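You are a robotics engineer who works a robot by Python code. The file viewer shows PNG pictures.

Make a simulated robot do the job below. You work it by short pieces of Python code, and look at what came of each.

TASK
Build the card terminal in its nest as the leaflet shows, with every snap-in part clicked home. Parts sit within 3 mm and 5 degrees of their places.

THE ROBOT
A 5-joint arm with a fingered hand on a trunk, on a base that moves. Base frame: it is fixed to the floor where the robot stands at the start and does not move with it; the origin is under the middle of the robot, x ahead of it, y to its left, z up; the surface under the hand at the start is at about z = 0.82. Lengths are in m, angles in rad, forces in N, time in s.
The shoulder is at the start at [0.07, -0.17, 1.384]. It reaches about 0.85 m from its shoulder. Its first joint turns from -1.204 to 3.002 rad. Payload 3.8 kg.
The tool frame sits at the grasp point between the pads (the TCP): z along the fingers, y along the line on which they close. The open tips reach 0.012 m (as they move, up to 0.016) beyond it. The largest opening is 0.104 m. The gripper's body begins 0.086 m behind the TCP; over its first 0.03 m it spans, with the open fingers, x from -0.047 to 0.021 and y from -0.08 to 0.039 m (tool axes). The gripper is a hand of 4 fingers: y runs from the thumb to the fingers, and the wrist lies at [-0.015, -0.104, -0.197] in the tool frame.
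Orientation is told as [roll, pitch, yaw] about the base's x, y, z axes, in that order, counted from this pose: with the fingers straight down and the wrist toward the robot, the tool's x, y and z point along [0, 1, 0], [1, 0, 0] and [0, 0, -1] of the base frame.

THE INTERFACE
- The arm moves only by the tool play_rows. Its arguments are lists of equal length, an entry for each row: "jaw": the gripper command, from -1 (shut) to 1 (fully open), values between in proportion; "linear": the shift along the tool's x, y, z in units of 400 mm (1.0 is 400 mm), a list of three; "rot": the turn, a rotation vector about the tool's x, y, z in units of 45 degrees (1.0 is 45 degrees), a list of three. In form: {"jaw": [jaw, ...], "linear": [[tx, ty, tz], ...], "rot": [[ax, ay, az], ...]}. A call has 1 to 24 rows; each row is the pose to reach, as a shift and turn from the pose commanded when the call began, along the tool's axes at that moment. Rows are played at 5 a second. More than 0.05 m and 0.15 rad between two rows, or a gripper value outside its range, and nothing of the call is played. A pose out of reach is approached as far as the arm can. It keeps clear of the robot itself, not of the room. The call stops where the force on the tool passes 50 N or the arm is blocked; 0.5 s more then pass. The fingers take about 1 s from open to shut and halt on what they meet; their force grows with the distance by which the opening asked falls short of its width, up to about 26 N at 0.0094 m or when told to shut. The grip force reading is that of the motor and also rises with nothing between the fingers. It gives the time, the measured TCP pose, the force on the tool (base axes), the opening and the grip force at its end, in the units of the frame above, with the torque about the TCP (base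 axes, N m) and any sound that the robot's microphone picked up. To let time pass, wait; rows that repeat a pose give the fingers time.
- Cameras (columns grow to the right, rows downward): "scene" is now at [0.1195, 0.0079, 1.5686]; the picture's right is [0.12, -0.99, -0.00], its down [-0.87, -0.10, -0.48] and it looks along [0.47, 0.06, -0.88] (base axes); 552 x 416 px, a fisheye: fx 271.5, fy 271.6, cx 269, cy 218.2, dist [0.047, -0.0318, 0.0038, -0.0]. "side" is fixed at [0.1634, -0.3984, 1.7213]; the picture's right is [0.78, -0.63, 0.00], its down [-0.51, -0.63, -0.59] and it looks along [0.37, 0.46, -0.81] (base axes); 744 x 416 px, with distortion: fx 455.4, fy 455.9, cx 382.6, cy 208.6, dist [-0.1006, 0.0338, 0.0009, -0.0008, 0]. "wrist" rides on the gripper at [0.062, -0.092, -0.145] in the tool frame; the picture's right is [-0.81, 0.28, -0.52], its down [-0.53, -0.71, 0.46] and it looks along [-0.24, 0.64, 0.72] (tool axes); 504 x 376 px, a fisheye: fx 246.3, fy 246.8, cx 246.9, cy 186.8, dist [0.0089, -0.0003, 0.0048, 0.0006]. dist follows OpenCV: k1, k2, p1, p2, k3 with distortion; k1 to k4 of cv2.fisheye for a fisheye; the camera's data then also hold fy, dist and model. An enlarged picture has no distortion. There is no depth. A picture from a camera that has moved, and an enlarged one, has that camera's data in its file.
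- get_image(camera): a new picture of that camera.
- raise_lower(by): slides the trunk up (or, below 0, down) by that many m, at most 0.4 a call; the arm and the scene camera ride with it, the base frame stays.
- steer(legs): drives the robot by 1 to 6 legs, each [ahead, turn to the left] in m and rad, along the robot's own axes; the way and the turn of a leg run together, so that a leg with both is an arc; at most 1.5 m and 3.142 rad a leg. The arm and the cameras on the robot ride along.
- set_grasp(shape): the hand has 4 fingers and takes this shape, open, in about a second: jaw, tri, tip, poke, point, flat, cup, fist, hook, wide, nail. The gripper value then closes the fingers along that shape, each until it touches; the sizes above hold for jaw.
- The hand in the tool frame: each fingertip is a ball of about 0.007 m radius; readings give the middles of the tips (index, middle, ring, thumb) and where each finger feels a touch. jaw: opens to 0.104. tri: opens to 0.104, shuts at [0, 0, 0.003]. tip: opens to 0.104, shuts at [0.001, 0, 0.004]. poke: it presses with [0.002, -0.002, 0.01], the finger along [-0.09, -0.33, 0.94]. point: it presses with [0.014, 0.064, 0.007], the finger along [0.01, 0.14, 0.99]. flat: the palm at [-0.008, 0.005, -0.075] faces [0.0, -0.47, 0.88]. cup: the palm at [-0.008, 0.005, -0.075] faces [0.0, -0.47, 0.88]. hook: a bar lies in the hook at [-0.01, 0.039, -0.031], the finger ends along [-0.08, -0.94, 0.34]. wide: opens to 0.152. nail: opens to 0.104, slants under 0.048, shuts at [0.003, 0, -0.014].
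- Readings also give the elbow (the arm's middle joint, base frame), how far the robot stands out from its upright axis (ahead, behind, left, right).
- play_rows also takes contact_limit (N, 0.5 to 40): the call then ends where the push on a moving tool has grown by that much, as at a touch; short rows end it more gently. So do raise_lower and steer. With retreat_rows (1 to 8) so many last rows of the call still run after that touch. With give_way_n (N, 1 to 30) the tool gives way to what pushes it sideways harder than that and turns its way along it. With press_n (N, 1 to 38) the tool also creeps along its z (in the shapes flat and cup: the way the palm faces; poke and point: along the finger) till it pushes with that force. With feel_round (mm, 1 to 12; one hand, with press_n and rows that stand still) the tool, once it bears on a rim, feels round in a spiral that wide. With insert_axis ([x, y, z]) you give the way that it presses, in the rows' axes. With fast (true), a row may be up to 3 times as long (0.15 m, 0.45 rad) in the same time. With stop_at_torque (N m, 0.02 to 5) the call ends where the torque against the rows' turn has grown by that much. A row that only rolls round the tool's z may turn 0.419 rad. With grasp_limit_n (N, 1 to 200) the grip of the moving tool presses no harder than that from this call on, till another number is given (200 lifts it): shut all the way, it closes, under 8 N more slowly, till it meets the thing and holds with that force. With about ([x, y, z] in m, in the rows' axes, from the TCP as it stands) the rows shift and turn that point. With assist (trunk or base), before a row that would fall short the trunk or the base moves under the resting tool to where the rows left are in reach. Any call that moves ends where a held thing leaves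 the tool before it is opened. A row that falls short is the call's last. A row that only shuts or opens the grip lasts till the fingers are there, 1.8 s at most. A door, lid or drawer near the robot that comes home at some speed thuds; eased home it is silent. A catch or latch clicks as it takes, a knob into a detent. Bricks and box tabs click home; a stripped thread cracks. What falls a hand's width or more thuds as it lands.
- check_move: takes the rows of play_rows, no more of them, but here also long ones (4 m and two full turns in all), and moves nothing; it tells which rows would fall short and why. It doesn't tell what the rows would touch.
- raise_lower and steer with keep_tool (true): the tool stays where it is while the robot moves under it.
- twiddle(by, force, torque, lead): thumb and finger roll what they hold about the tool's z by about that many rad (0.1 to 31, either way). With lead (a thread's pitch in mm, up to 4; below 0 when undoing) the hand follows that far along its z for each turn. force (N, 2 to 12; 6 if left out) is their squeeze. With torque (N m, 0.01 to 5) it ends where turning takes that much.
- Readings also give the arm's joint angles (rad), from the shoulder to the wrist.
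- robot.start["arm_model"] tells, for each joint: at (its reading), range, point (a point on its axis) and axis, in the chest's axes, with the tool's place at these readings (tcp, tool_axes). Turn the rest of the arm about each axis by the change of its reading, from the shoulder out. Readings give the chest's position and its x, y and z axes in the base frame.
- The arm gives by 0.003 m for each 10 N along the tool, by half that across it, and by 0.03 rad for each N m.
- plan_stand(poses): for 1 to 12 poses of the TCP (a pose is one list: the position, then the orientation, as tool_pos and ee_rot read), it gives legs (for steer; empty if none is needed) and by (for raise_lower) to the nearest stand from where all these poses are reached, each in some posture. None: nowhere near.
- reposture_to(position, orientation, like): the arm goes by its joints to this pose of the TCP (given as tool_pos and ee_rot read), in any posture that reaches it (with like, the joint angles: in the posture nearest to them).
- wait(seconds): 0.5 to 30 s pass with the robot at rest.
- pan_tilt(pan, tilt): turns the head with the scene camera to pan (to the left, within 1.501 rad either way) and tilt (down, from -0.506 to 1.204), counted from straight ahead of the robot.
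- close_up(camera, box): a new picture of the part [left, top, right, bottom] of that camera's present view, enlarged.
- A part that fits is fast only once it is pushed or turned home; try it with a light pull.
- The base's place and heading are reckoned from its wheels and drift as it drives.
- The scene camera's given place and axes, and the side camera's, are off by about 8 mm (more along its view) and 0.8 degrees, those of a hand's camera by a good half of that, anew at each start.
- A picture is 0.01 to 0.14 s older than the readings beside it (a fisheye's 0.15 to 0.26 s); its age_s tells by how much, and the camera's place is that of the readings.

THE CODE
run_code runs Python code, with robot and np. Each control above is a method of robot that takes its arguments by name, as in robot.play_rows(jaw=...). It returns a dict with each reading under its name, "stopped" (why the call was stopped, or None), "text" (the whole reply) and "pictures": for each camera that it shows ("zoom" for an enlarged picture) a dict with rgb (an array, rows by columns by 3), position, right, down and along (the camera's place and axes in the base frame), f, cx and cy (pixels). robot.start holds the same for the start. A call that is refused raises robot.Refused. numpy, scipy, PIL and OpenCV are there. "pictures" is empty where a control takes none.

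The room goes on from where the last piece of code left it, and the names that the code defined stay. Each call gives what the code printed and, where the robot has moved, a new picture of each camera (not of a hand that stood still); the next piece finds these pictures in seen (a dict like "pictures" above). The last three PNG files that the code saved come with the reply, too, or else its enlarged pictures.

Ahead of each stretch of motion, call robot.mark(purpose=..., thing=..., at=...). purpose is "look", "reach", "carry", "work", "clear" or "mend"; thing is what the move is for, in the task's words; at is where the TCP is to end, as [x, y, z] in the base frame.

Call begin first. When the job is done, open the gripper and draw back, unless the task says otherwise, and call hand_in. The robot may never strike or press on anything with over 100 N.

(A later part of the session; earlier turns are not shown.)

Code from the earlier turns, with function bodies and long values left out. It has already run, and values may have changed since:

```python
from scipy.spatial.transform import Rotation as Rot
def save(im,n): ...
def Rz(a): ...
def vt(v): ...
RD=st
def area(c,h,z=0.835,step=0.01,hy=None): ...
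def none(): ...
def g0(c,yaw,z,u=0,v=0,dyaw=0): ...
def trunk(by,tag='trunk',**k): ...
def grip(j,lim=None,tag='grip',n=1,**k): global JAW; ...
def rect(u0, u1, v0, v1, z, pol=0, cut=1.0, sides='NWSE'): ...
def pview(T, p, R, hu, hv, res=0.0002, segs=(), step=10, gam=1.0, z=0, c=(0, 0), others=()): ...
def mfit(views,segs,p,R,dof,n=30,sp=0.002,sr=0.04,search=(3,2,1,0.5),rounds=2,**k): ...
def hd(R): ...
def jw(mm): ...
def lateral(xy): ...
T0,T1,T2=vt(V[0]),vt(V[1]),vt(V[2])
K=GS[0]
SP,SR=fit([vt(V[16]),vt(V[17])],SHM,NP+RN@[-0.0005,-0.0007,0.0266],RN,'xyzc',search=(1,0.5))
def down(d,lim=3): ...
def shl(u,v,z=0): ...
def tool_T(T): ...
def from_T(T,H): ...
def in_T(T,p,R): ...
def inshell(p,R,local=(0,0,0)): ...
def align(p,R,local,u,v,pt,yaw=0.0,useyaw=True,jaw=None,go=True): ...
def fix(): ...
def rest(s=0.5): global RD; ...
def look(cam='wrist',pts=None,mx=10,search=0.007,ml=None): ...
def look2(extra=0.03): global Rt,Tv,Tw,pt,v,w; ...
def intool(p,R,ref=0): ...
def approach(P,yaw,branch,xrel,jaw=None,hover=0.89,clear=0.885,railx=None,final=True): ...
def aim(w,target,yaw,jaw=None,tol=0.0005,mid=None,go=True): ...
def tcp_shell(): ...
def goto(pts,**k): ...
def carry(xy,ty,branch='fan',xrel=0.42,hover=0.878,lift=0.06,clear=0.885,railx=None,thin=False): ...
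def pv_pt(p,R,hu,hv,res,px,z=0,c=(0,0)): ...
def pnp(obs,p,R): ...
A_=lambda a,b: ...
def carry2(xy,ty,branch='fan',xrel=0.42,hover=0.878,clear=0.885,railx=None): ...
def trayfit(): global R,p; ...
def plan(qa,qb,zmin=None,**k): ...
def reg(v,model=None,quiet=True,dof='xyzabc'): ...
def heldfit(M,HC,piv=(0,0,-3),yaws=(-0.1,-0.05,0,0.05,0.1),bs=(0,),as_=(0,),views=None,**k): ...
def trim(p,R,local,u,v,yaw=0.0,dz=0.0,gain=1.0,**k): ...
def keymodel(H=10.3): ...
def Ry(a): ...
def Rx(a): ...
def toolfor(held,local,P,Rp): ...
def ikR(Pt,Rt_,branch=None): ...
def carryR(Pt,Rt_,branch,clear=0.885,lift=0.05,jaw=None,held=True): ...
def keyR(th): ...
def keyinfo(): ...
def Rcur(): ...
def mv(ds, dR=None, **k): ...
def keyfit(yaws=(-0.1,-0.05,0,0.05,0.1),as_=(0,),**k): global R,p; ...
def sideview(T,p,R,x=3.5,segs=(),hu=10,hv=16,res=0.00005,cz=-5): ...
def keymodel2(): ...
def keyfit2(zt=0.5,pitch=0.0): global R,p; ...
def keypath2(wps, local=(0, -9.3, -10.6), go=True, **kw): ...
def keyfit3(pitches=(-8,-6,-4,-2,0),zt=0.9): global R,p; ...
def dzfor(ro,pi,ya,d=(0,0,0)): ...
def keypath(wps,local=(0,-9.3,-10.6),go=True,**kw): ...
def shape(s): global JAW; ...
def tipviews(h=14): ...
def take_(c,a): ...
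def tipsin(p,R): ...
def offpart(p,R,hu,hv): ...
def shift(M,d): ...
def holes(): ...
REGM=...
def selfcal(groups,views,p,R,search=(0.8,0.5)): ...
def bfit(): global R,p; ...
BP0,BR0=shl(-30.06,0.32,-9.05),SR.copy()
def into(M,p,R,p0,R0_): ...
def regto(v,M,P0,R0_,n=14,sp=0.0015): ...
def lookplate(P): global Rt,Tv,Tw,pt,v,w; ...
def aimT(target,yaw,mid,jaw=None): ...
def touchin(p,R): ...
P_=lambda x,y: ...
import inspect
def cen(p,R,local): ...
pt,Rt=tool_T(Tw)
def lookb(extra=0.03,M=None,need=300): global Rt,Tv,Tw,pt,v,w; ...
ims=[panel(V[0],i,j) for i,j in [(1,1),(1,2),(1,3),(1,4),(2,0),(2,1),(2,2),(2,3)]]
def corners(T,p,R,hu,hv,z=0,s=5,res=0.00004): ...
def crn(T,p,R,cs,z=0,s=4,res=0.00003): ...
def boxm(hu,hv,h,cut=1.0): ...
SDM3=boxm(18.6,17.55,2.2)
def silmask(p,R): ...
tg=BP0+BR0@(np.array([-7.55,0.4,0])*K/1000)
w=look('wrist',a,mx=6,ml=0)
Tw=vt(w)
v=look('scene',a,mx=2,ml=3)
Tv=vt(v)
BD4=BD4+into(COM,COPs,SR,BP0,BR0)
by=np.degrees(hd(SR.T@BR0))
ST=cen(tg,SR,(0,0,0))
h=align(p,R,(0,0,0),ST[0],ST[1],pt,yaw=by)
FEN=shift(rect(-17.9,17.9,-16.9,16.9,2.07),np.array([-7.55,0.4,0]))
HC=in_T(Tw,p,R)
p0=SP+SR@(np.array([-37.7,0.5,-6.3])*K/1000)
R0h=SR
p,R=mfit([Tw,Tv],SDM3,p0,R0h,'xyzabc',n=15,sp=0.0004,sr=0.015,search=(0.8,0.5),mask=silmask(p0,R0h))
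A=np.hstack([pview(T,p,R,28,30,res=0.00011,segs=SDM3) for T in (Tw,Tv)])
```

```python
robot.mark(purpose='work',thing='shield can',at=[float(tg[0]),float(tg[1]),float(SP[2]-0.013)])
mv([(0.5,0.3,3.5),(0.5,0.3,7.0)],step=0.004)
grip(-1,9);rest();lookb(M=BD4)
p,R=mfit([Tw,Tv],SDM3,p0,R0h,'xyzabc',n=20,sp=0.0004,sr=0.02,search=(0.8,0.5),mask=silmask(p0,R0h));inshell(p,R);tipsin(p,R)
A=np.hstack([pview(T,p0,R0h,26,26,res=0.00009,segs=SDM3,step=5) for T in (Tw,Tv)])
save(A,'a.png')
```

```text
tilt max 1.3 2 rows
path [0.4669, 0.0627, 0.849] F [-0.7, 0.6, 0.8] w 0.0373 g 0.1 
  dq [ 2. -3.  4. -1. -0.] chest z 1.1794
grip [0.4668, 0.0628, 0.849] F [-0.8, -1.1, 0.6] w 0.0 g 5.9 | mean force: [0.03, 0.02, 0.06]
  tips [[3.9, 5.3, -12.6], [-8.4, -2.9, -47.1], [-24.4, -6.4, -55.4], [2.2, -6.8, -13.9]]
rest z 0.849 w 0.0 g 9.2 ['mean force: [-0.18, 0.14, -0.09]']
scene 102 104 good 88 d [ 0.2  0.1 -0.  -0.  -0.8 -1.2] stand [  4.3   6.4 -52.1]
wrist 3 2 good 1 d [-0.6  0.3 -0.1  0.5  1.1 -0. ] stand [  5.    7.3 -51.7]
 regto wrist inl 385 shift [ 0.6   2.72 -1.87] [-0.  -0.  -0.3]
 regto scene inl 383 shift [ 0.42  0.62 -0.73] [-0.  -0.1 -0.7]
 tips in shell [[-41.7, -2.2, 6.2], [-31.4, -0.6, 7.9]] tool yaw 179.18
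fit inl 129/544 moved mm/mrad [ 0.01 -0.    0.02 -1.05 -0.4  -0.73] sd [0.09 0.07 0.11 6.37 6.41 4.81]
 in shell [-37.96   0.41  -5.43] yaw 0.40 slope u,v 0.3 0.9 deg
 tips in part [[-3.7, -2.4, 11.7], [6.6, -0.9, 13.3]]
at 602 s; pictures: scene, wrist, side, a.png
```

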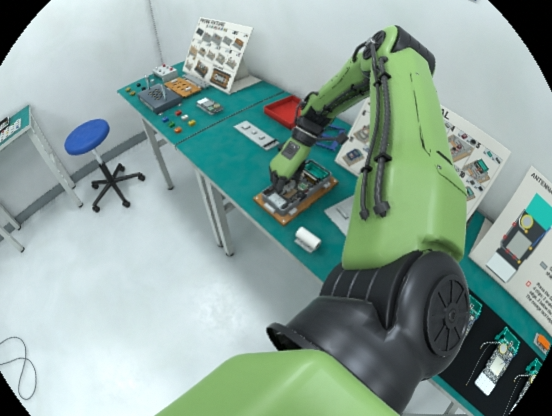

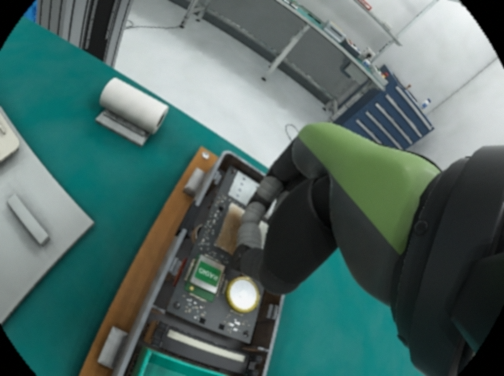

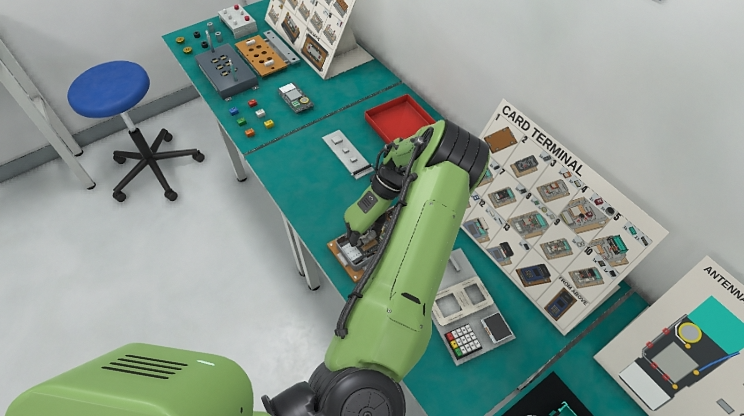

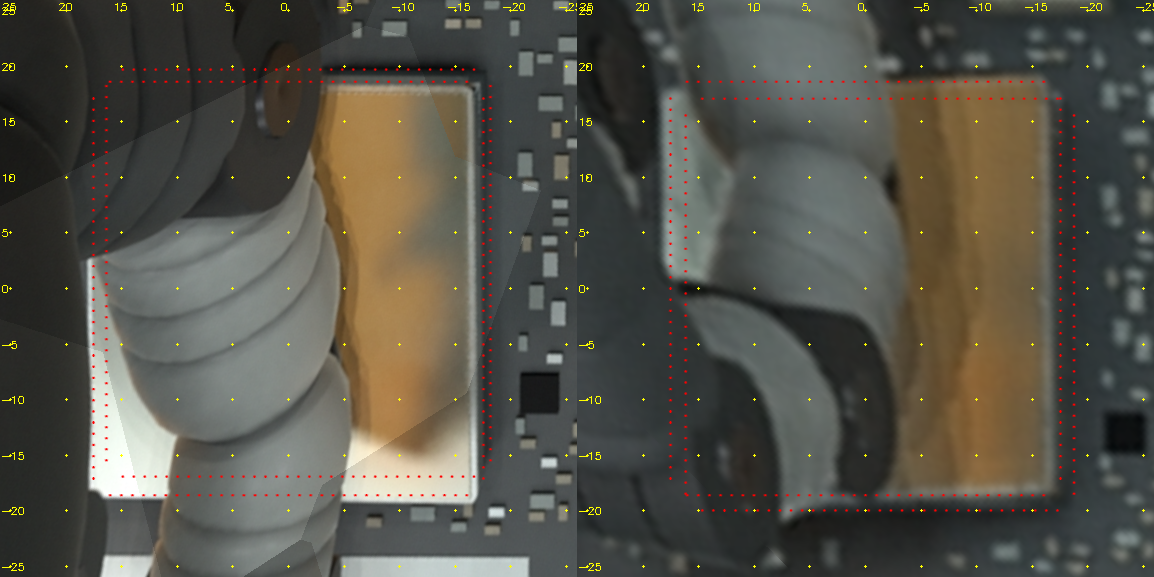

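```python
r=down(0.009,13);r=rest()
none()
```

```text
trunk [0.4664, 0.0624, 0.8419] F [0.9, -1.6, 2.8] w 0.0 g 9.2 | heard: snap
  chest z 1.1702 moved -0.0092 dq [ 2. -1.  4. -3. -0.]
rest z 0.8419 w 0.0 g 9.2 ['mean force: [0.36, -0.87, 3.45]']
at 604 s; pictures: scene, wrist, side
```

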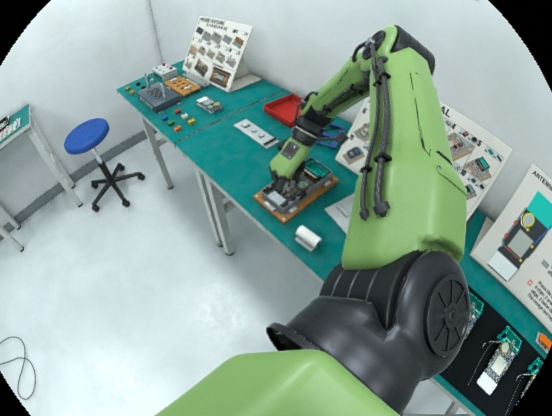

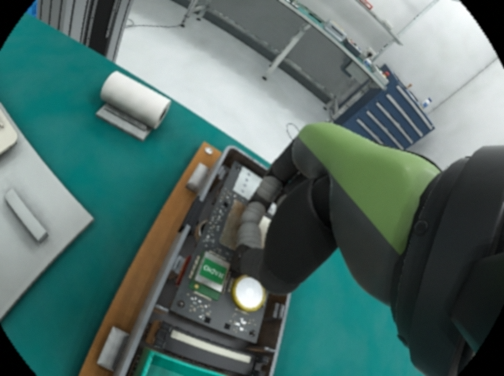

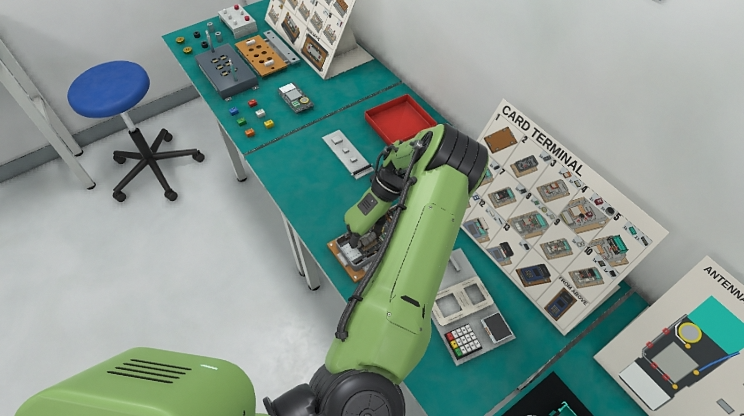

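```python
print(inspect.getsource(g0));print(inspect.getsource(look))
MFP,MFR=g0((0.542,-0.183),-14,0.8372,-0.2,-1.2,-1)
a=area(MFP,0.075,hy=0.045,z=0.837,step=0.02)
s_=look('side',a,mx=6,ml=4);Ts=vt(s_)
ims=[pview(T,MFP,MFR,72,45,res=0.00018) for T in (Ts,T0,T1)]
save(np.hstack(ims),'a.png')
```

```text
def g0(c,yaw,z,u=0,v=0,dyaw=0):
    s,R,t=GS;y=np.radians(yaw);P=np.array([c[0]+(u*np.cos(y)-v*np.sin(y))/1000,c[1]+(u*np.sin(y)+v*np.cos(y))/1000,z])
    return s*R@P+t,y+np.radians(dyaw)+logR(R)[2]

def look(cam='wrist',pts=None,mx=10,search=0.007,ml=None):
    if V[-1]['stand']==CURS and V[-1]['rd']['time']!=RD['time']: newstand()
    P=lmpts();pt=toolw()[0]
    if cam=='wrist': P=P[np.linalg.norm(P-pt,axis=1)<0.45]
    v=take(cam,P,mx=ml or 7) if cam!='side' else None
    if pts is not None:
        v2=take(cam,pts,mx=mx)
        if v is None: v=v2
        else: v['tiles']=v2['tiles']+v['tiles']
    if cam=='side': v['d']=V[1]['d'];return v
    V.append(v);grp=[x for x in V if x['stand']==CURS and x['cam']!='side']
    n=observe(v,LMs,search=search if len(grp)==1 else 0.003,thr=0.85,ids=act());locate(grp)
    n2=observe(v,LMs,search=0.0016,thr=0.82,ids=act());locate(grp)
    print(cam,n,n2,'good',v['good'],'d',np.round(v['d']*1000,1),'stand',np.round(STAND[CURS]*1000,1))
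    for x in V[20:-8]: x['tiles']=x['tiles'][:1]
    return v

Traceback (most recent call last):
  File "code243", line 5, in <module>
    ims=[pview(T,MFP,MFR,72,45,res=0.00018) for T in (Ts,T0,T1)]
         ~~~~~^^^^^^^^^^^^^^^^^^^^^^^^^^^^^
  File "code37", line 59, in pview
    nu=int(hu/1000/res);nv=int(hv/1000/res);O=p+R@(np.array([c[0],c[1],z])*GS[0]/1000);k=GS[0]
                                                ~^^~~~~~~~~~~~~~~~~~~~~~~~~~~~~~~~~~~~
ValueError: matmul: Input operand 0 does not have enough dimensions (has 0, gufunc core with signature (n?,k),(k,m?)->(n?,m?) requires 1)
at 604 s; pictures: 4036_zoom.png, 4037_zoom.png, 4038_zoom.png
```

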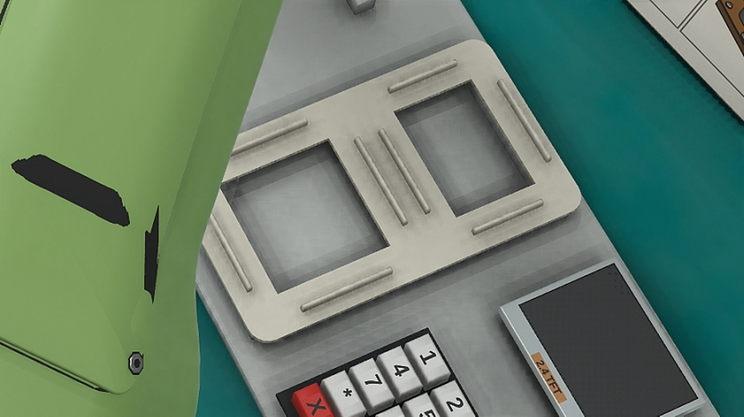

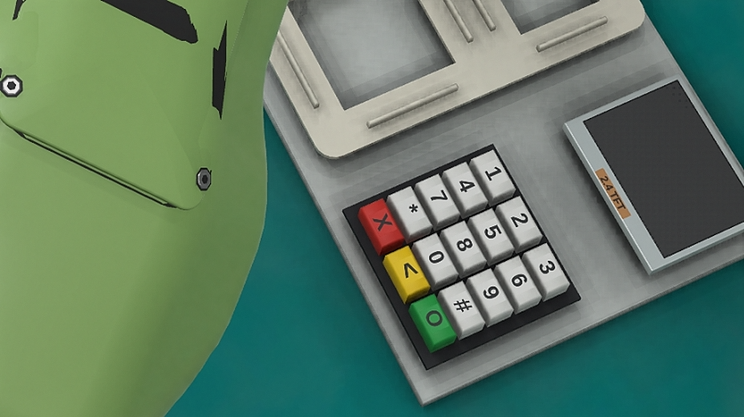

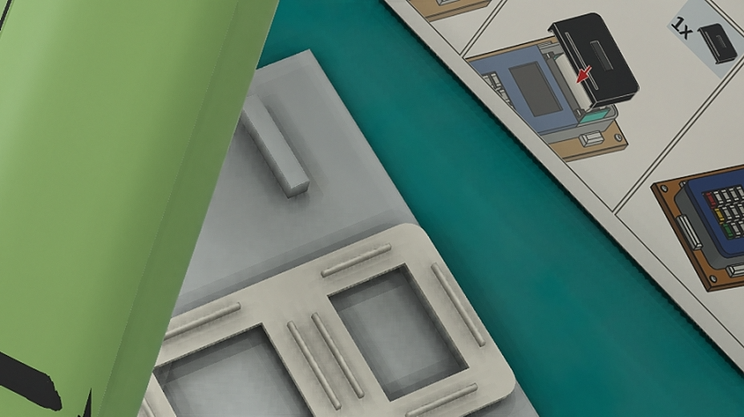

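```python
MFP,y_=g0((0.542,-0.183),-14,0.8372,-0.2,-1.2,-1);MFR=Rz(y_);print(MFP,np.degrees(y_))
ims=[pview(T,MFP,MFR,72,45,res=0.00018) for T in (Ts,T0,T1)]
save(np.hstack(ims),'a.png');print([(T[0]['position']-MFP)@MFR for T in (Ts,T0,T1)])
```

```text
[ 0.546  -0.1864  0.8356] -14.878605766144933
[array([-0.3157, -0.3013,  0.8853]), array([-0.4576,  0.0661,  0.7432]), array([-0.3157, -0.3013,  0.8853])]
at 604 s; pictures: a.png
```

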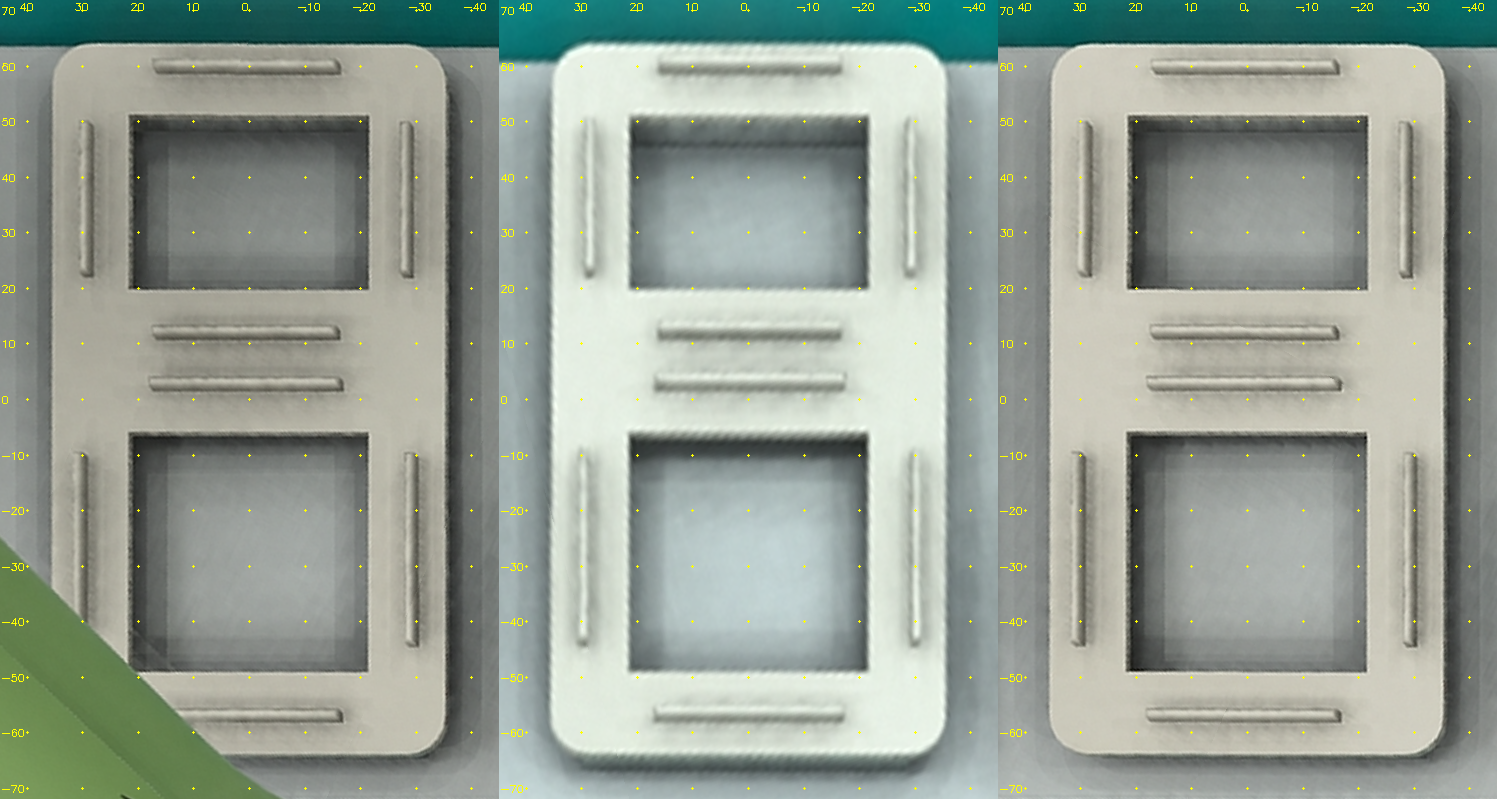

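```python
lookb(M=BD4)
w2=look('wrist',area(SP,0.1,hy=0.042,z=0.855,step=0.015),mx=20,ml=1);Tw_=regto(w2,BD4,BP0,BR0,n=40,sp=0.002)
save(np.hstack([pview(T,SP,SR,82,46,res=0.00014,z=-3,c=(-20,0)) for T in (Tw_,Tv)]),'a.png')
```

```text
scene 104 108 good 97 d [ 0.6 -0.   0.  -0.  -0.8 -1.1] stand [  4.1   6.2 -51.9]
wrist 3 2 good 1 d [-0.4  0.3 -0.1  0.5  1.  -0.1] stand [  4.7   7.1 -51.5]
 regto wrist inl 397 shift [ 0.57  3.46 -1.49] [ 0.1 -0.  -1.2]
 regto scene inl 414 shift [-0.27  1.08 -0.45] [-0.1  0.  -0.1]
 tips in shell [[-41.2, -2.7, -0.6], [-31.0, -1.2, 1.1]] tool yaw 179.31
wrist 4 2 good 0 d [-0.1  0.1 -0.1  0.2  0.4 -0. ] stand [  4.9   7.2 -51.4]
 regto wrist inl 390 shift [ 0.23  3.01 -1.39] [ 0.  -0.1 -1.9]
at 604 s; pictures: a.png
```

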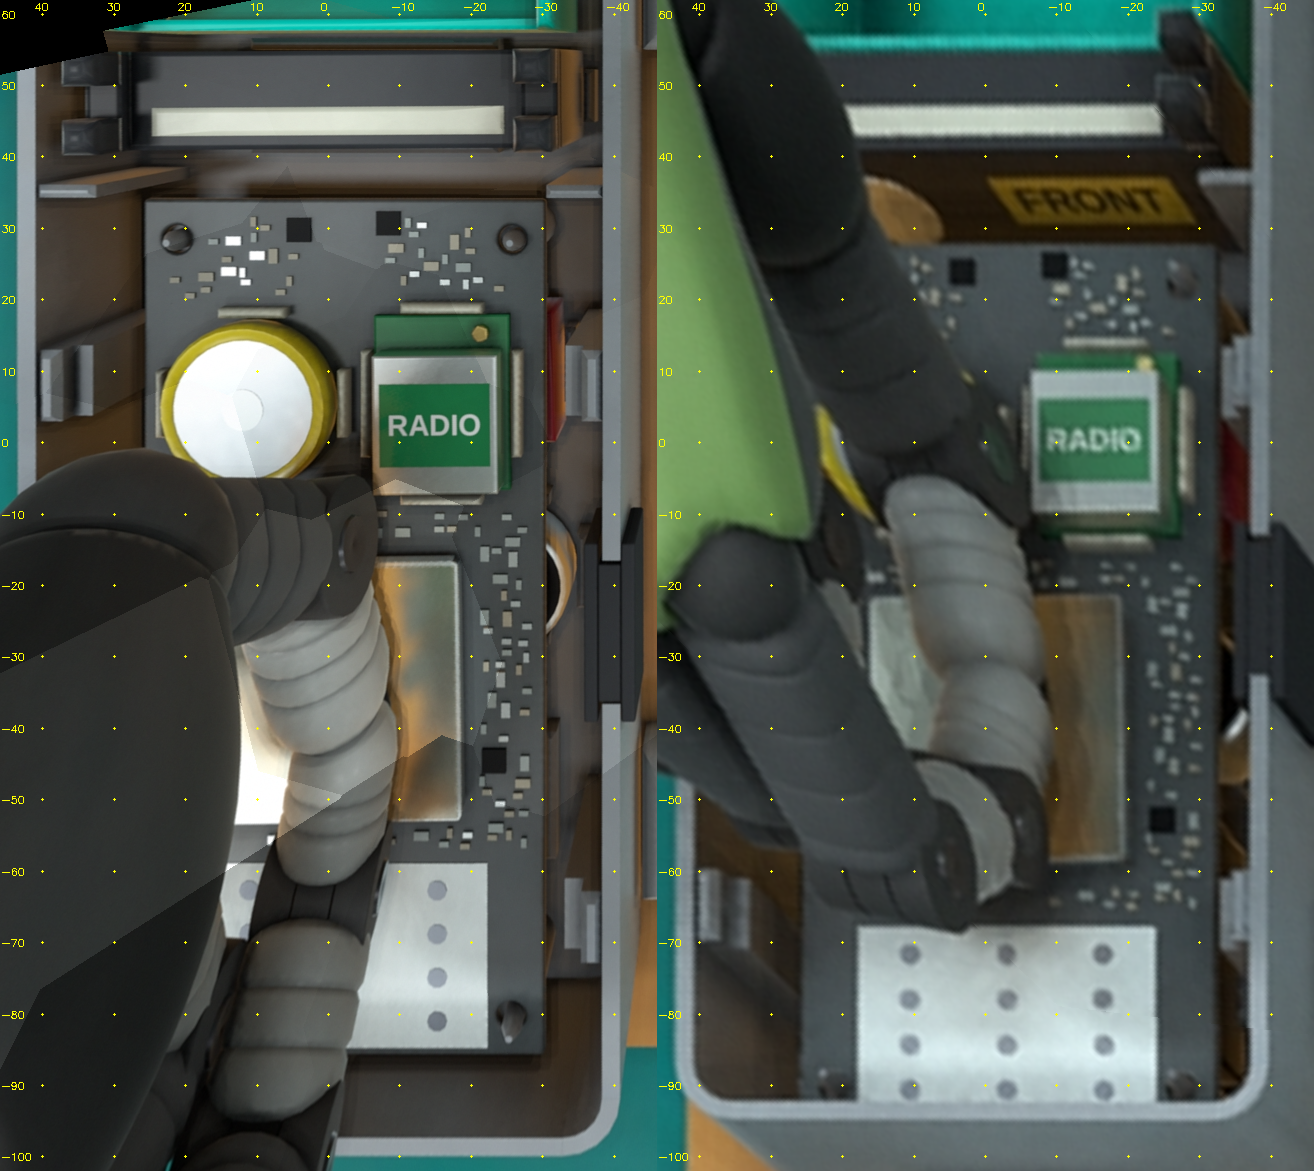

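```python
def neg(M): return [(b,a,c) for a,b,c in M]
MFM=rect(-63.8,64.0,-35.4,35.4,0,0,cut=7)+rect(19.8,51.2,-21.4,21.4,0,-1,1.0)+rect(-48.8,-6.0,-21.4,21.4,0,-1,1.0)
gp=MFP+MFR@np.array([0.0069*K,0,0])
robot.mark(purpose='reach',thing='mid frame',at=[float(x) for x in gp])
print(lateral(gp))
approach(gp,hd(MFR)+np.pi,'fan',0.41,jaw=jw(37),hover=0.853,clear=0.868)
def lookat2(P,hu=0.07,hv=0.04,z=None):
    global w,v,Tw,Tv,pt,Rt
    a=area(P,hu,hy=hv,z=P[2] if z is None else z,step=0.018);v=look('scene',a,mx=4,ml=5);w=look('wrist',a,mx=14,ml=6);Tw,Tv=vt(w),vt(v);pt,Rt=tool_T(Tw)
lookat2(MFP)
p,R=mfit([Tv],MFM,MFP,MFR,'xyc',n=10,sp=0.001,sr=0.01,search=(2,1,0.5));print(p-MFP,np.degrees(hd(R)))
save(np.hstack([pview(T,p,R,72,45,res=0.00018,segs=MFM) for T in (Tw,Tv)]),'a.png')
```

```text
-0.5052609914401491
trunk [0.4664, 0.0629, 0.8737] F [1.1, -0.2, 0.4] w 0.0 g 8.5 
  chest z 1.2031 moved 0.0328 dq [ 2. -3.  4. -1. -0.]
drive -0.220 turn -0.017 lat 0.004
steer [0.4696, -0.1667, 0.8739] F [-0.3, -0.1, 0.1] w 0.0 g 9.2 
  odo [0.0494, -0.5716, 1.556] chest [0.0504, -0.5757, 1.2031] q [-1.019, 2.155, 0.0, 1.37, 0.0, 1.038, 0.803]
rest z 0.8736 w 0.0 g 9.4 ['mean force: [0.21, -0.04, -0.19]']
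fix 150 127 141 good 124 stand [  7.2  11.7 -53.5] chest [ 0.0264 -0.564   1.203 ] heading 86.3
5 rows; min [ 0.4094 -0.5007 -0.328 ] max [ 0.4175 -0.423  -0.3122] tilt 0.3
goal rel [ 0.4094 -0.5007] psi 78.9 [-1.0341  2.0522  1.1069  1.1932  0.8526] z 0.891 zmin 0.875 slope [ 1.495  -0.7662]
arm [0.5567, -0.172, 0.891] F [-0.1, -0.9, 0.0] w 0.036 g 0.1 
  dq [-1. -1. -2.  6.  0.] chest z 1.203
trunk [0.5561, -0.1698, 0.8537] F [0.4, 1.0, 0.3] w 0.0367 g 0.1 
  chest z 1.1664 moved -0.0366 dq [1. 1. 0. 3. 2.]
rest z 0.8532 w 0.0367 g 0.1 ['mean force: [0.01, 0.14, 0.09]']
scene 143 145 good 142 d [ 1.   0.  -0.  -0.  -0.5 -0.7] stand [  7.1  11.4 -53.4]
wrist 17 17 good 13 d [ 0.4 -0.7 -0.5  0.1 -0.4 -0.4] stand [  6.7  11.1 -52.8]
fit inl 487/636 moved mm/mrad [-0. -0.  0.  0.  0.  0.] sd [0.04 0.04 0.96]
[-0.  0.  0.] -15.096449022090432
at 611 s; pictures: scene, wrist, side, a.png
```

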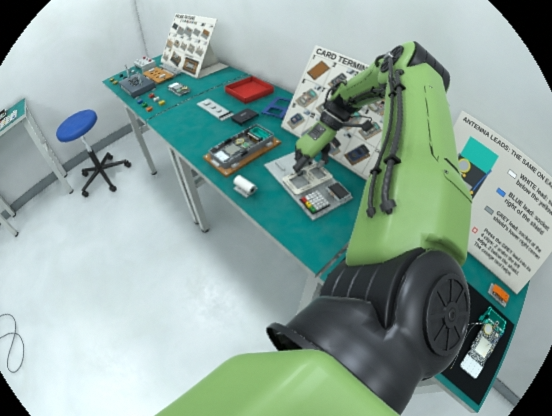

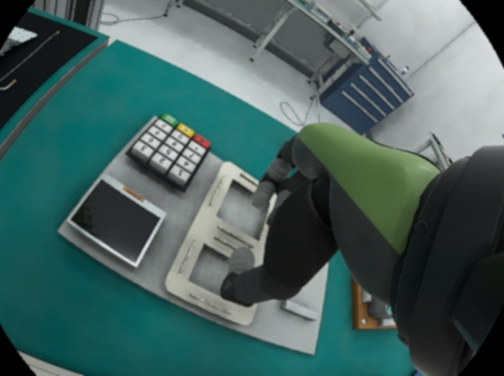

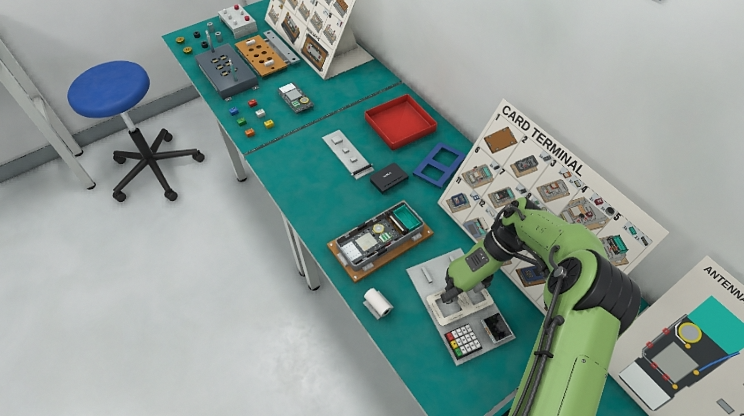

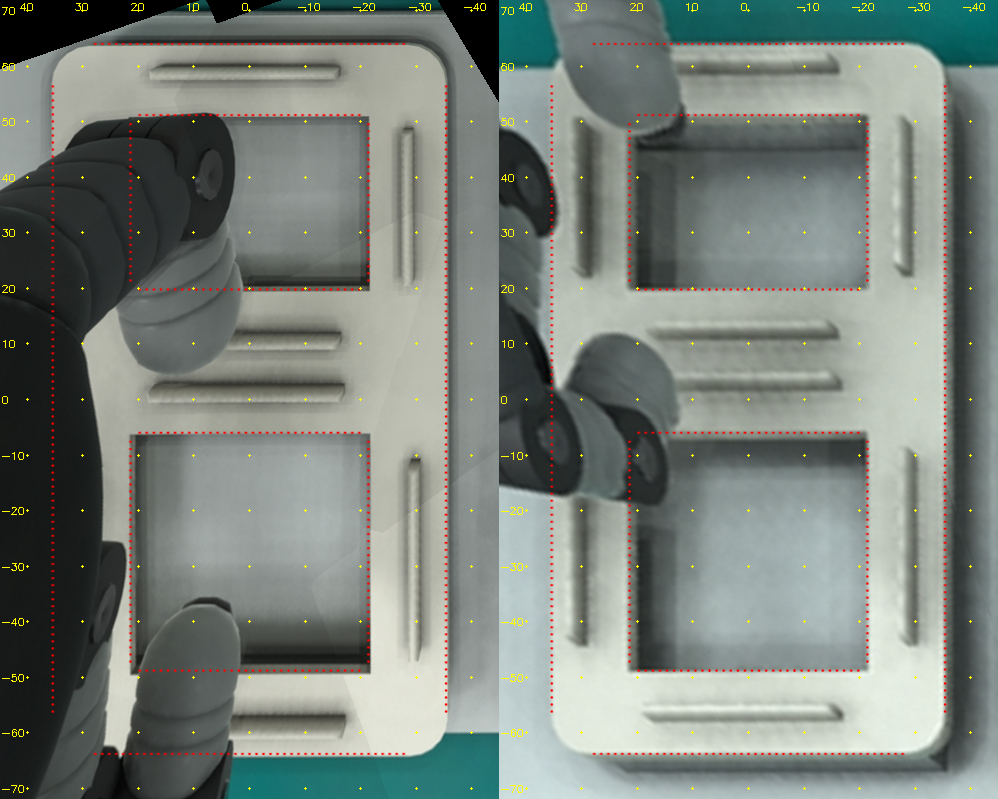

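```python
MFP,MFR=p.copy(),R.copy()
def lookon(M,P0,R0_,hu=0.07,hv=0.04,n=14):
    global w,v,Tw,Tv,pt,Rt
    a=area(P0,hu,hy=hv,z=P0[2],step=0.018);v=look('scene',a,mx=4,ml=4);w=look('wrist',a,mx=14,ml=3);Tw=regto(w,M,P0,R0_,n=n);Tv=regto(v,M,P0,R0_,n=6);pt,Rt=tool_T(Tw)
Tw=regto(w,MFM,MFP,MFR);pt,Rt=tool_T(Tw);tipsin(MFP,MFR)
gp=MFP+MFR@np.array([0.0069*K,0,0])
z=aimT(gp,hd(MFR)+np.pi,(1.8,-0.6,-14.6));zt=MFP[2]+0.0052
r=down(z-zt,2.5);rest();lookon(MFM,MFP,MFR);tipsin(MFP,MFR)
save(np.hstack([pview(T,MFP,MFR,50,40,res=0.00016,segs=MFM,c=(7,0)) for T in (Tw,Tv)]),'a.png')
```

```text
regto wrist inl 441 shift [-0.12 -0.31  0.49] [ 0.1 -0.2  1.8]
 tips in part [[-19.9, -3.6, 31.8], [32.0, -2.3, 32.1]]
nudge [0.94 3.01] yaw -0.14 dz 4.99
nudge [0.5574, -0.1682, 0.8577] F [-0.6, 0.7, -0.6] w 0.0367 g 0.1 
  dq [-3.  1. -2.  6. -2.]
trunk [0.558, -0.1683, 0.8265] F [-0.3, -0.6, 0.0] w 0.0367 g 0.0 
  chest z 1.1351 moved -0.0313 dq [-4.  1.  2. -3. -2.]
rest z 0.8263 w 0.0367 g 0.1 ['mean force: [-0.1, -0.08, -0.11]']
scene 139 143 good 138 d [ 0.4 -0.1  0.1 -0.  -0.9 -1.3] stand [  7.4  11.7 -53.6]
wrist 11 14 good 11 d [ 0.7  0.1 -1.   0.3 -1.  -0.2] stand [  6.   11.5 -52.4]
 regto wrist inl 360 shift [-0.17 -0.25  0.32] [ 0.  -0.2  2.6]
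 regto scene inl 475 shift [-0.18 -0.37  0.33] [ 0.  -0.   1.6]
 tips in part [[-19.3, -1.0, 5.9], [32.6, 0.3, 6.5]]
at 614 s; pictures: scene, wrist, side, a.png
```

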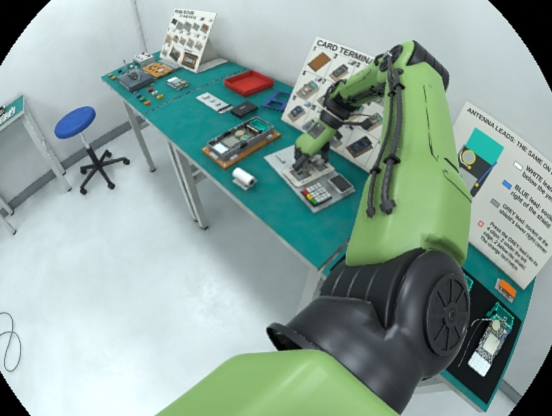

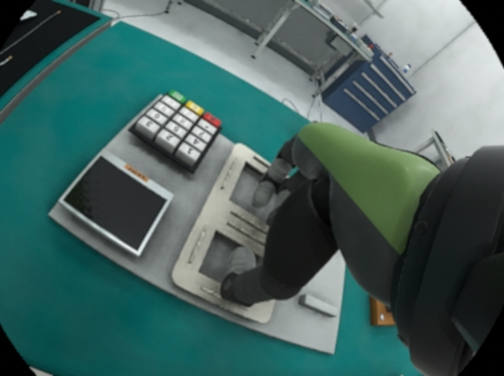

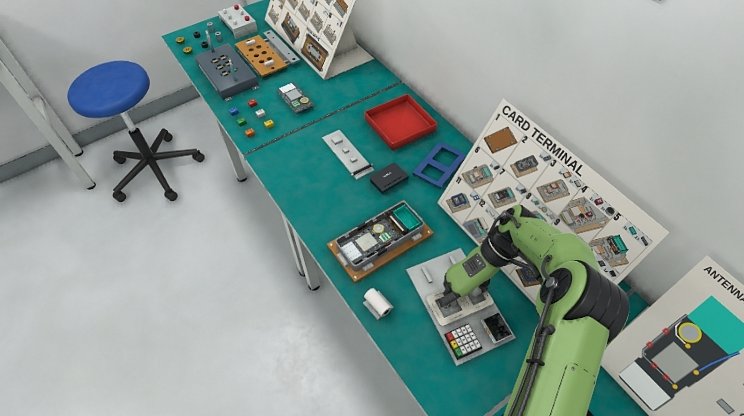

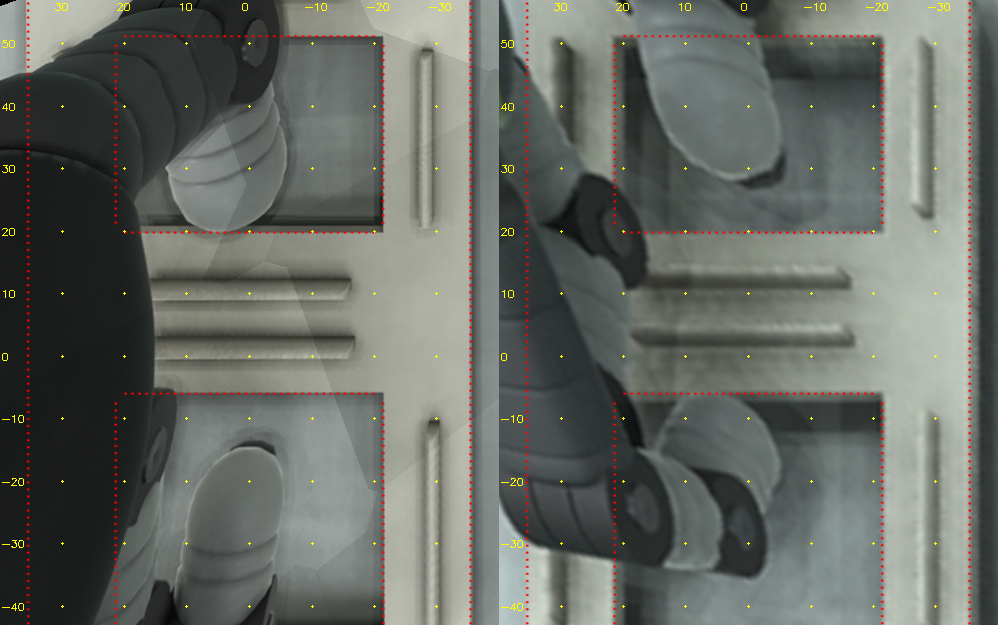

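```python
mv([(0.0,0.3,-1.2)])
grip(-1,8);rest();lookon(MFM,MFP,MFR);tipsin(MFP,MFR);touchin(MFP,MFR)
save(np.hstack([pview(T,MFP,MFR,50,40,res=0.00016,segs=MFM,c=(7,0)) for T in (Tw,Tv)]),'a.png')
```

```text
tilt max 0.2 1 rows
path [0.5558, -0.1673, 0.8249] F [0.1, 0.3, 0.7] w 0.0367 g 0.1 
  dq [ 1.  1. -3. 11.  3.] chest z 1.1315
grip [0.5553, -0.1687, 0.8251] F [1.4, 0.0, 2.6] w 0.0196 g 4.5 | mean force: [0.11, -0.08, 0.65] | touch: [[0.0001, 0.0119, -0.0076], -, -, [0.0024, -0.0141, -0.0091]]
  tips [[2.9, 17.0, -12.6], [-8.2, -3.8, -51.6], [-24.5, -6.6, -58.8], [2.6, -18.1, -13.4]]
rest z 0.8253 w 0.0188 g 5.1 ['mean force: [0.44, -0.61, 2.32]', 'touch: [[0.0001, 0.0117, -0.0078], -, -, [0.0024, -0.0136, -0.0095]]']
scene 136 142 good 132 d [ 1.4  0.4 -0.3 -0.  -0.5 -0.7] stand [  6.8  11.5 -53.4]
wrist 15 15 good 10 d [ 0.8 -0.8 -2.6 -0.5 -0.8  0.2] stand [  4.9  10.7 -51.2]
 regto wrist inl 386 shift [-0.47 -0.21 -0.23] [ 0.1 -0.   3.3]
 regto scene inl 465 shift [ 0.8  -0.08  0.05] [ 0.   0.  -0.6]
 tips in part [[-11.5, -1.1, 3.0], [23.3, -0.6, 3.8]]
 touches in part [[-6.3, 1.7, -1.8], None, None, [18.8, -0.4, -0.1]]
at 617 s; pictures: scene, wrist, side, a.png
```

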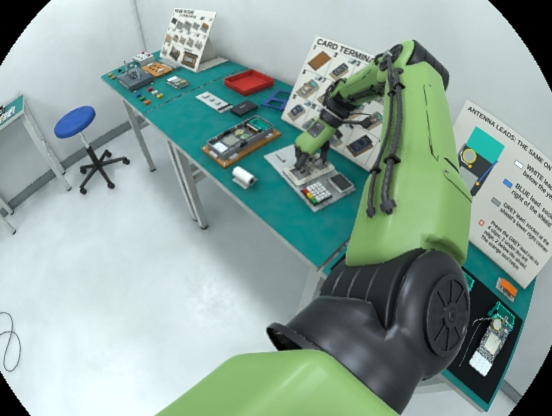

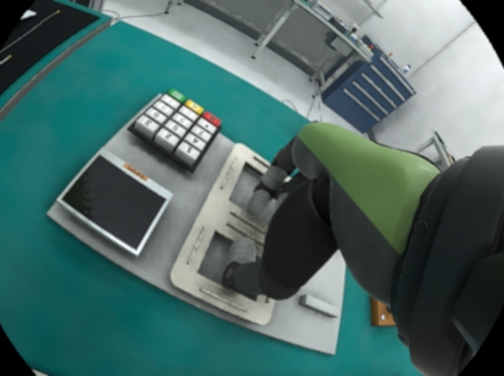

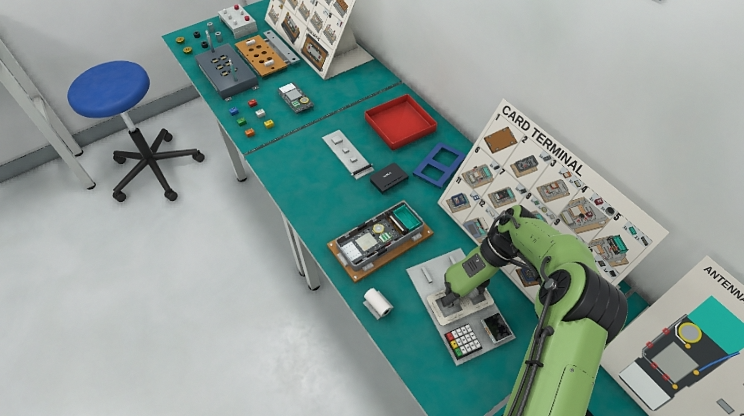

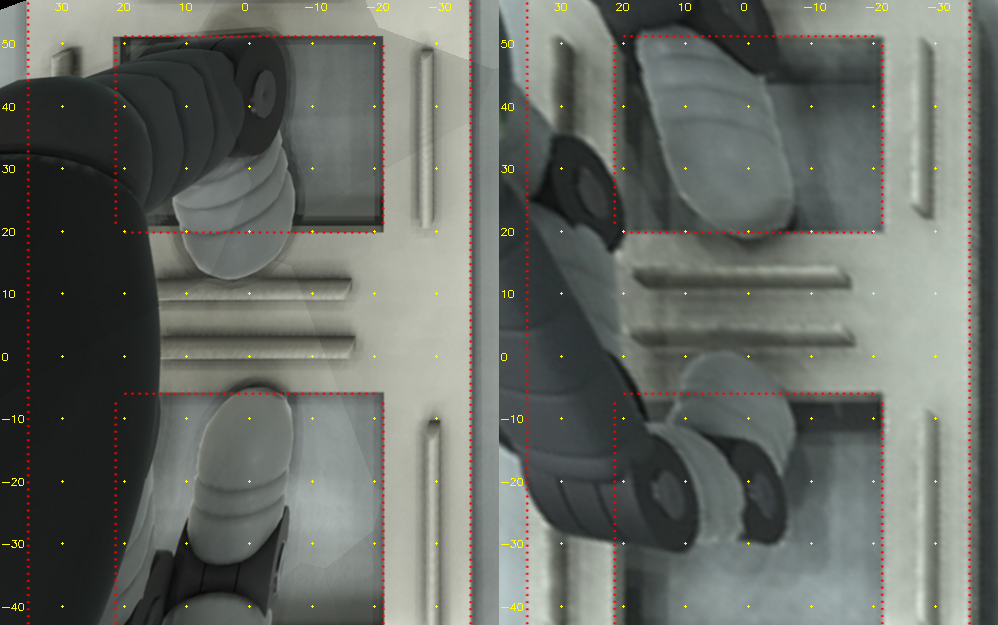

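```python
HC=in_T(Tw,MFP,MFR);offpart(MFP,MFR,0.072,0.043)
tg=shl(-29.7+6.9,0.3)
robot.mark(purpose='carry',thing='mid frame',at=[float(tg[0]),float(tg[1]),float(SP[2]-0.01)])
r=trunk(0.014);r=rest();print(np.round(np.array(RD['fingertips'])[[0,3]]*1000,1))
lookat2(MFP+[0,0,0.012]);p0,R0h=from_T(Tw,HC)
p,R=mfit([Tw,Tv],MFM,p0,R0h,'xyzabc',n=15,sp=0.001,sr=0.02,search=(2,1,0.5));print(p-MFP,np.degrees(Rot.from_matrix(R).as_euler('ZYX')));tipsin(p,R)
save(np.hstack([pview(T,p,R,72,45,res=0.00018,segs=MFM) for T in (Tw,Tv)]),'a.png')
```

```text
trunk [0.5565, -0.1668, 0.8375] F [0.0, -0.4, -0.1] w 0.0183 g 5.2 | touch: [[-0.0002, 0.0106, -0.0081], -, -, [0.0037, -0.0149, -0.0077]]
  chest z 1.1477 moved 0.0160 dq [-1.  0. -1.  6.  1.]
rest z 0.8379 w 0.0183 g 5.1 ['mean force: [0.21, 0.2, -0.06]', 'touch: [[-0.0003, 0.0115, -0.008], -, -, [0.0044, -0.0158, -0.0076]]']
[[  2.8  15.8 -12.9]
 [  3.  -19.7 -13.9]]
scene 135 141 good 134 d [ 1.4  0.5 -0.3 -0.  -0.5 -0.7] stand [  6.5  11.4 -53.4]
wrist 13 14 good 12 d [ 0.4 -0.5 -0.2 -0.1 -0.3 -0.4] stand [  6.5  11.  -53.5]
fit inl 778/1272 moved mm/mrad [-0.    0.   -0.   -0.08 -0.02 -0.02] sd [0.02 0.03 0.04 1.37 0.73 0.78]
[ 0.0006 -0.0011  0.0129] [-15.1605   0.548   -1.0077]
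 tips in part [[-10.6, -1.0, 3.3], [24.6, -1.0, 4.6]]
at 618 s; pictures: scene, wrist, side, a.png
```

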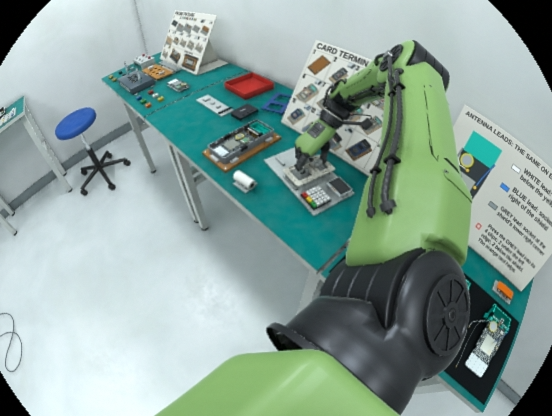

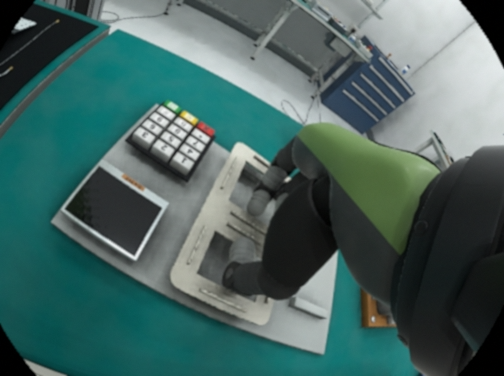

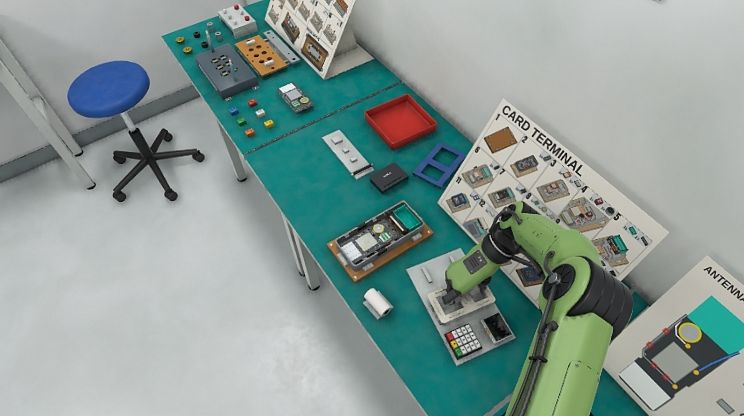

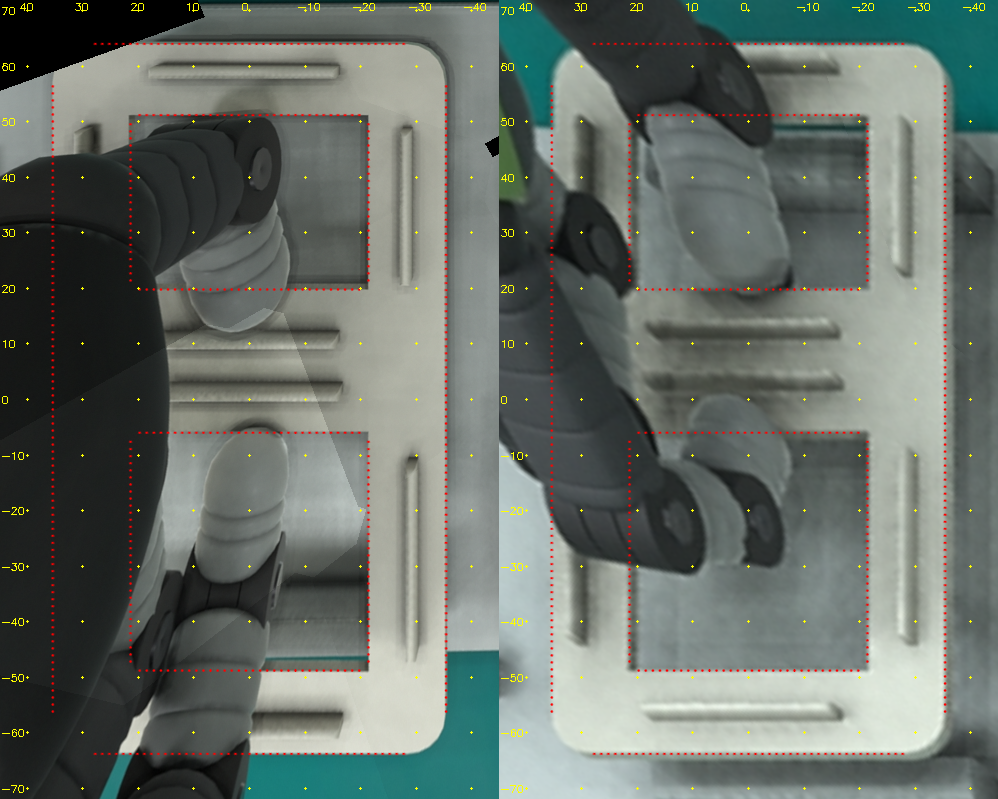

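```python
HC=in_T(Tw,p,R)
carry(tg,hd(SR)+np.pi,'fan',0.415,hover=0.868,lift=0.02,clear=0.874)
look2()
p0,R0h=from_T(Tw,HC);inshell(p0,R0h)
p,R=mfit([Tw,Tv],MFM,p0,R0h,'xyzabc',n=15,sp=0.001,sr=0.02,search=(2,1,0.5));inshell(p,R);tipsin(p,R)
save(np.hstack([pview(T,SP,SR,105,55,res=0.0002,segs=REGM,others=[(MFM,p,R,(0,0,255))]) for T in (Tw,Tv)]),'a.png')
```

```text
trunk [0.5569, -0.1681, 0.9044] F [0.5, -0.2, -0.8] w 0.0183 g 5.2 | touch: [[-0.0002, 0.0111, -0.0076], -, -, [0.0038, -0.0153, -0.0085]]
  chest z 1.2128 moved 0.0651 dq [-1. -2. -1.  7. -1.]
rest z 0.9039 w 0.0183 g 4.4 ['mean force: [0.12, -0.24, 0.09]', 'touch: [[-0.0006, 0.0108, -0.0083], -, -, [0.0036, -0.0152, -0.0077]]']
drive 0.215 turn 0.013 lat 0.003
steer [0.552, 0.0602, 0.9041] F [-0.1, 0.3, -0.1] w 0.0183 g 5.4 | touch: [[-0.0004, 0.0111, -0.0084], -, -, [0.0037, -0.0144, -0.0078]]
  odo [0.051, -0.3519, 1.569] chest [0.052, -0.3515, 1.2131] q [-1.028, 2.056, 0.0, 1.101, 0.0, 1.201, 0.859]
rest z 0.9045 w 0.0183 g 5.5 ['mean force: [-0.19, 0.08, -0.09]', 'touch: [[0.0003, 0.0109, -0.0084], -, -, [0.0041, -0.0151, -0.0084]]']
fix 116 106 109 good 93 stand [  6.7   7.9 -56.3] chest [ 0.0398 -0.3475  1.2134] heading 87.0
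4 rows; min [ 0.412  -0.4905 -0.3351] max [ 0.414  -0.4281 -0.3127] tilt 0.0
goal rel [ 0.412  -0.4281] psi 89.9 [-1.0476  2.1548  1.3316  1.0453  0.765 ] z 0.878 zmin 0.878 slope [ 1.3882 -0.2048]
arm [0.478, 0.0601, 0.8784] F [0.2, -0.4, -0.2] w 0.0183 g 4.9 | touch: [[0.0002, 0.0102, -0.0081], -, -, [0.0041, -0.015, -0.008]]
  dq [ 1. -1.  0.  7. -1.] chest z 1.2134
rest z 0.8785 w 0.0183 g 5.4 ['mean force: [0.1, -0.16, -0.09]', 'touch: [[-0.0003, 0.0111, -0.0079], -, -, [0.0031, -0.0148, -0.0084]]']
scene 100 97 good 85 d [ 0.3  0.  -0.  -0.  -0.6 -0.8] stand [  7.1   7.9 -55.9]
wrist 4 2 good 0 d [ 0.4 -0.5 -0.9  0.2  0.2 -0.3] stand [  7.2   8.  -54.8]
 reg wrist inl 638 shift [-0.29  1.79  0.18] [ 0.1 -0.  -0.7]
 reg scene inl 667 shift [-0.65  0.51 -0.01] [-0.   0.1 -2.6]
 tips in shell [[-39.9, -5.7, 33.6], [-4.7, -5.7, 34.3]] tool yaw -179.67
 in shell [-29.39  -4.83  30.14] yaw 0.04 slope u,v -1.0 -1.0 deg
fit inl 578/1272 moved mm/mrad [-0.04 -0.05  0.12 -4.18  3.18  0.74] sd [0.03 0.03 0.05 1.7  0.96 0.76]
 in shell [-29.27  -4.96  30.55] yaw -0.00 slope u,v -1.3 -1.7 deg
 tips in part [[-10.7, -0.9, 2.8], [24.5, -0.9, 4.3]]
at 625 s; pictures: scene, wrist, side, a.png
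```

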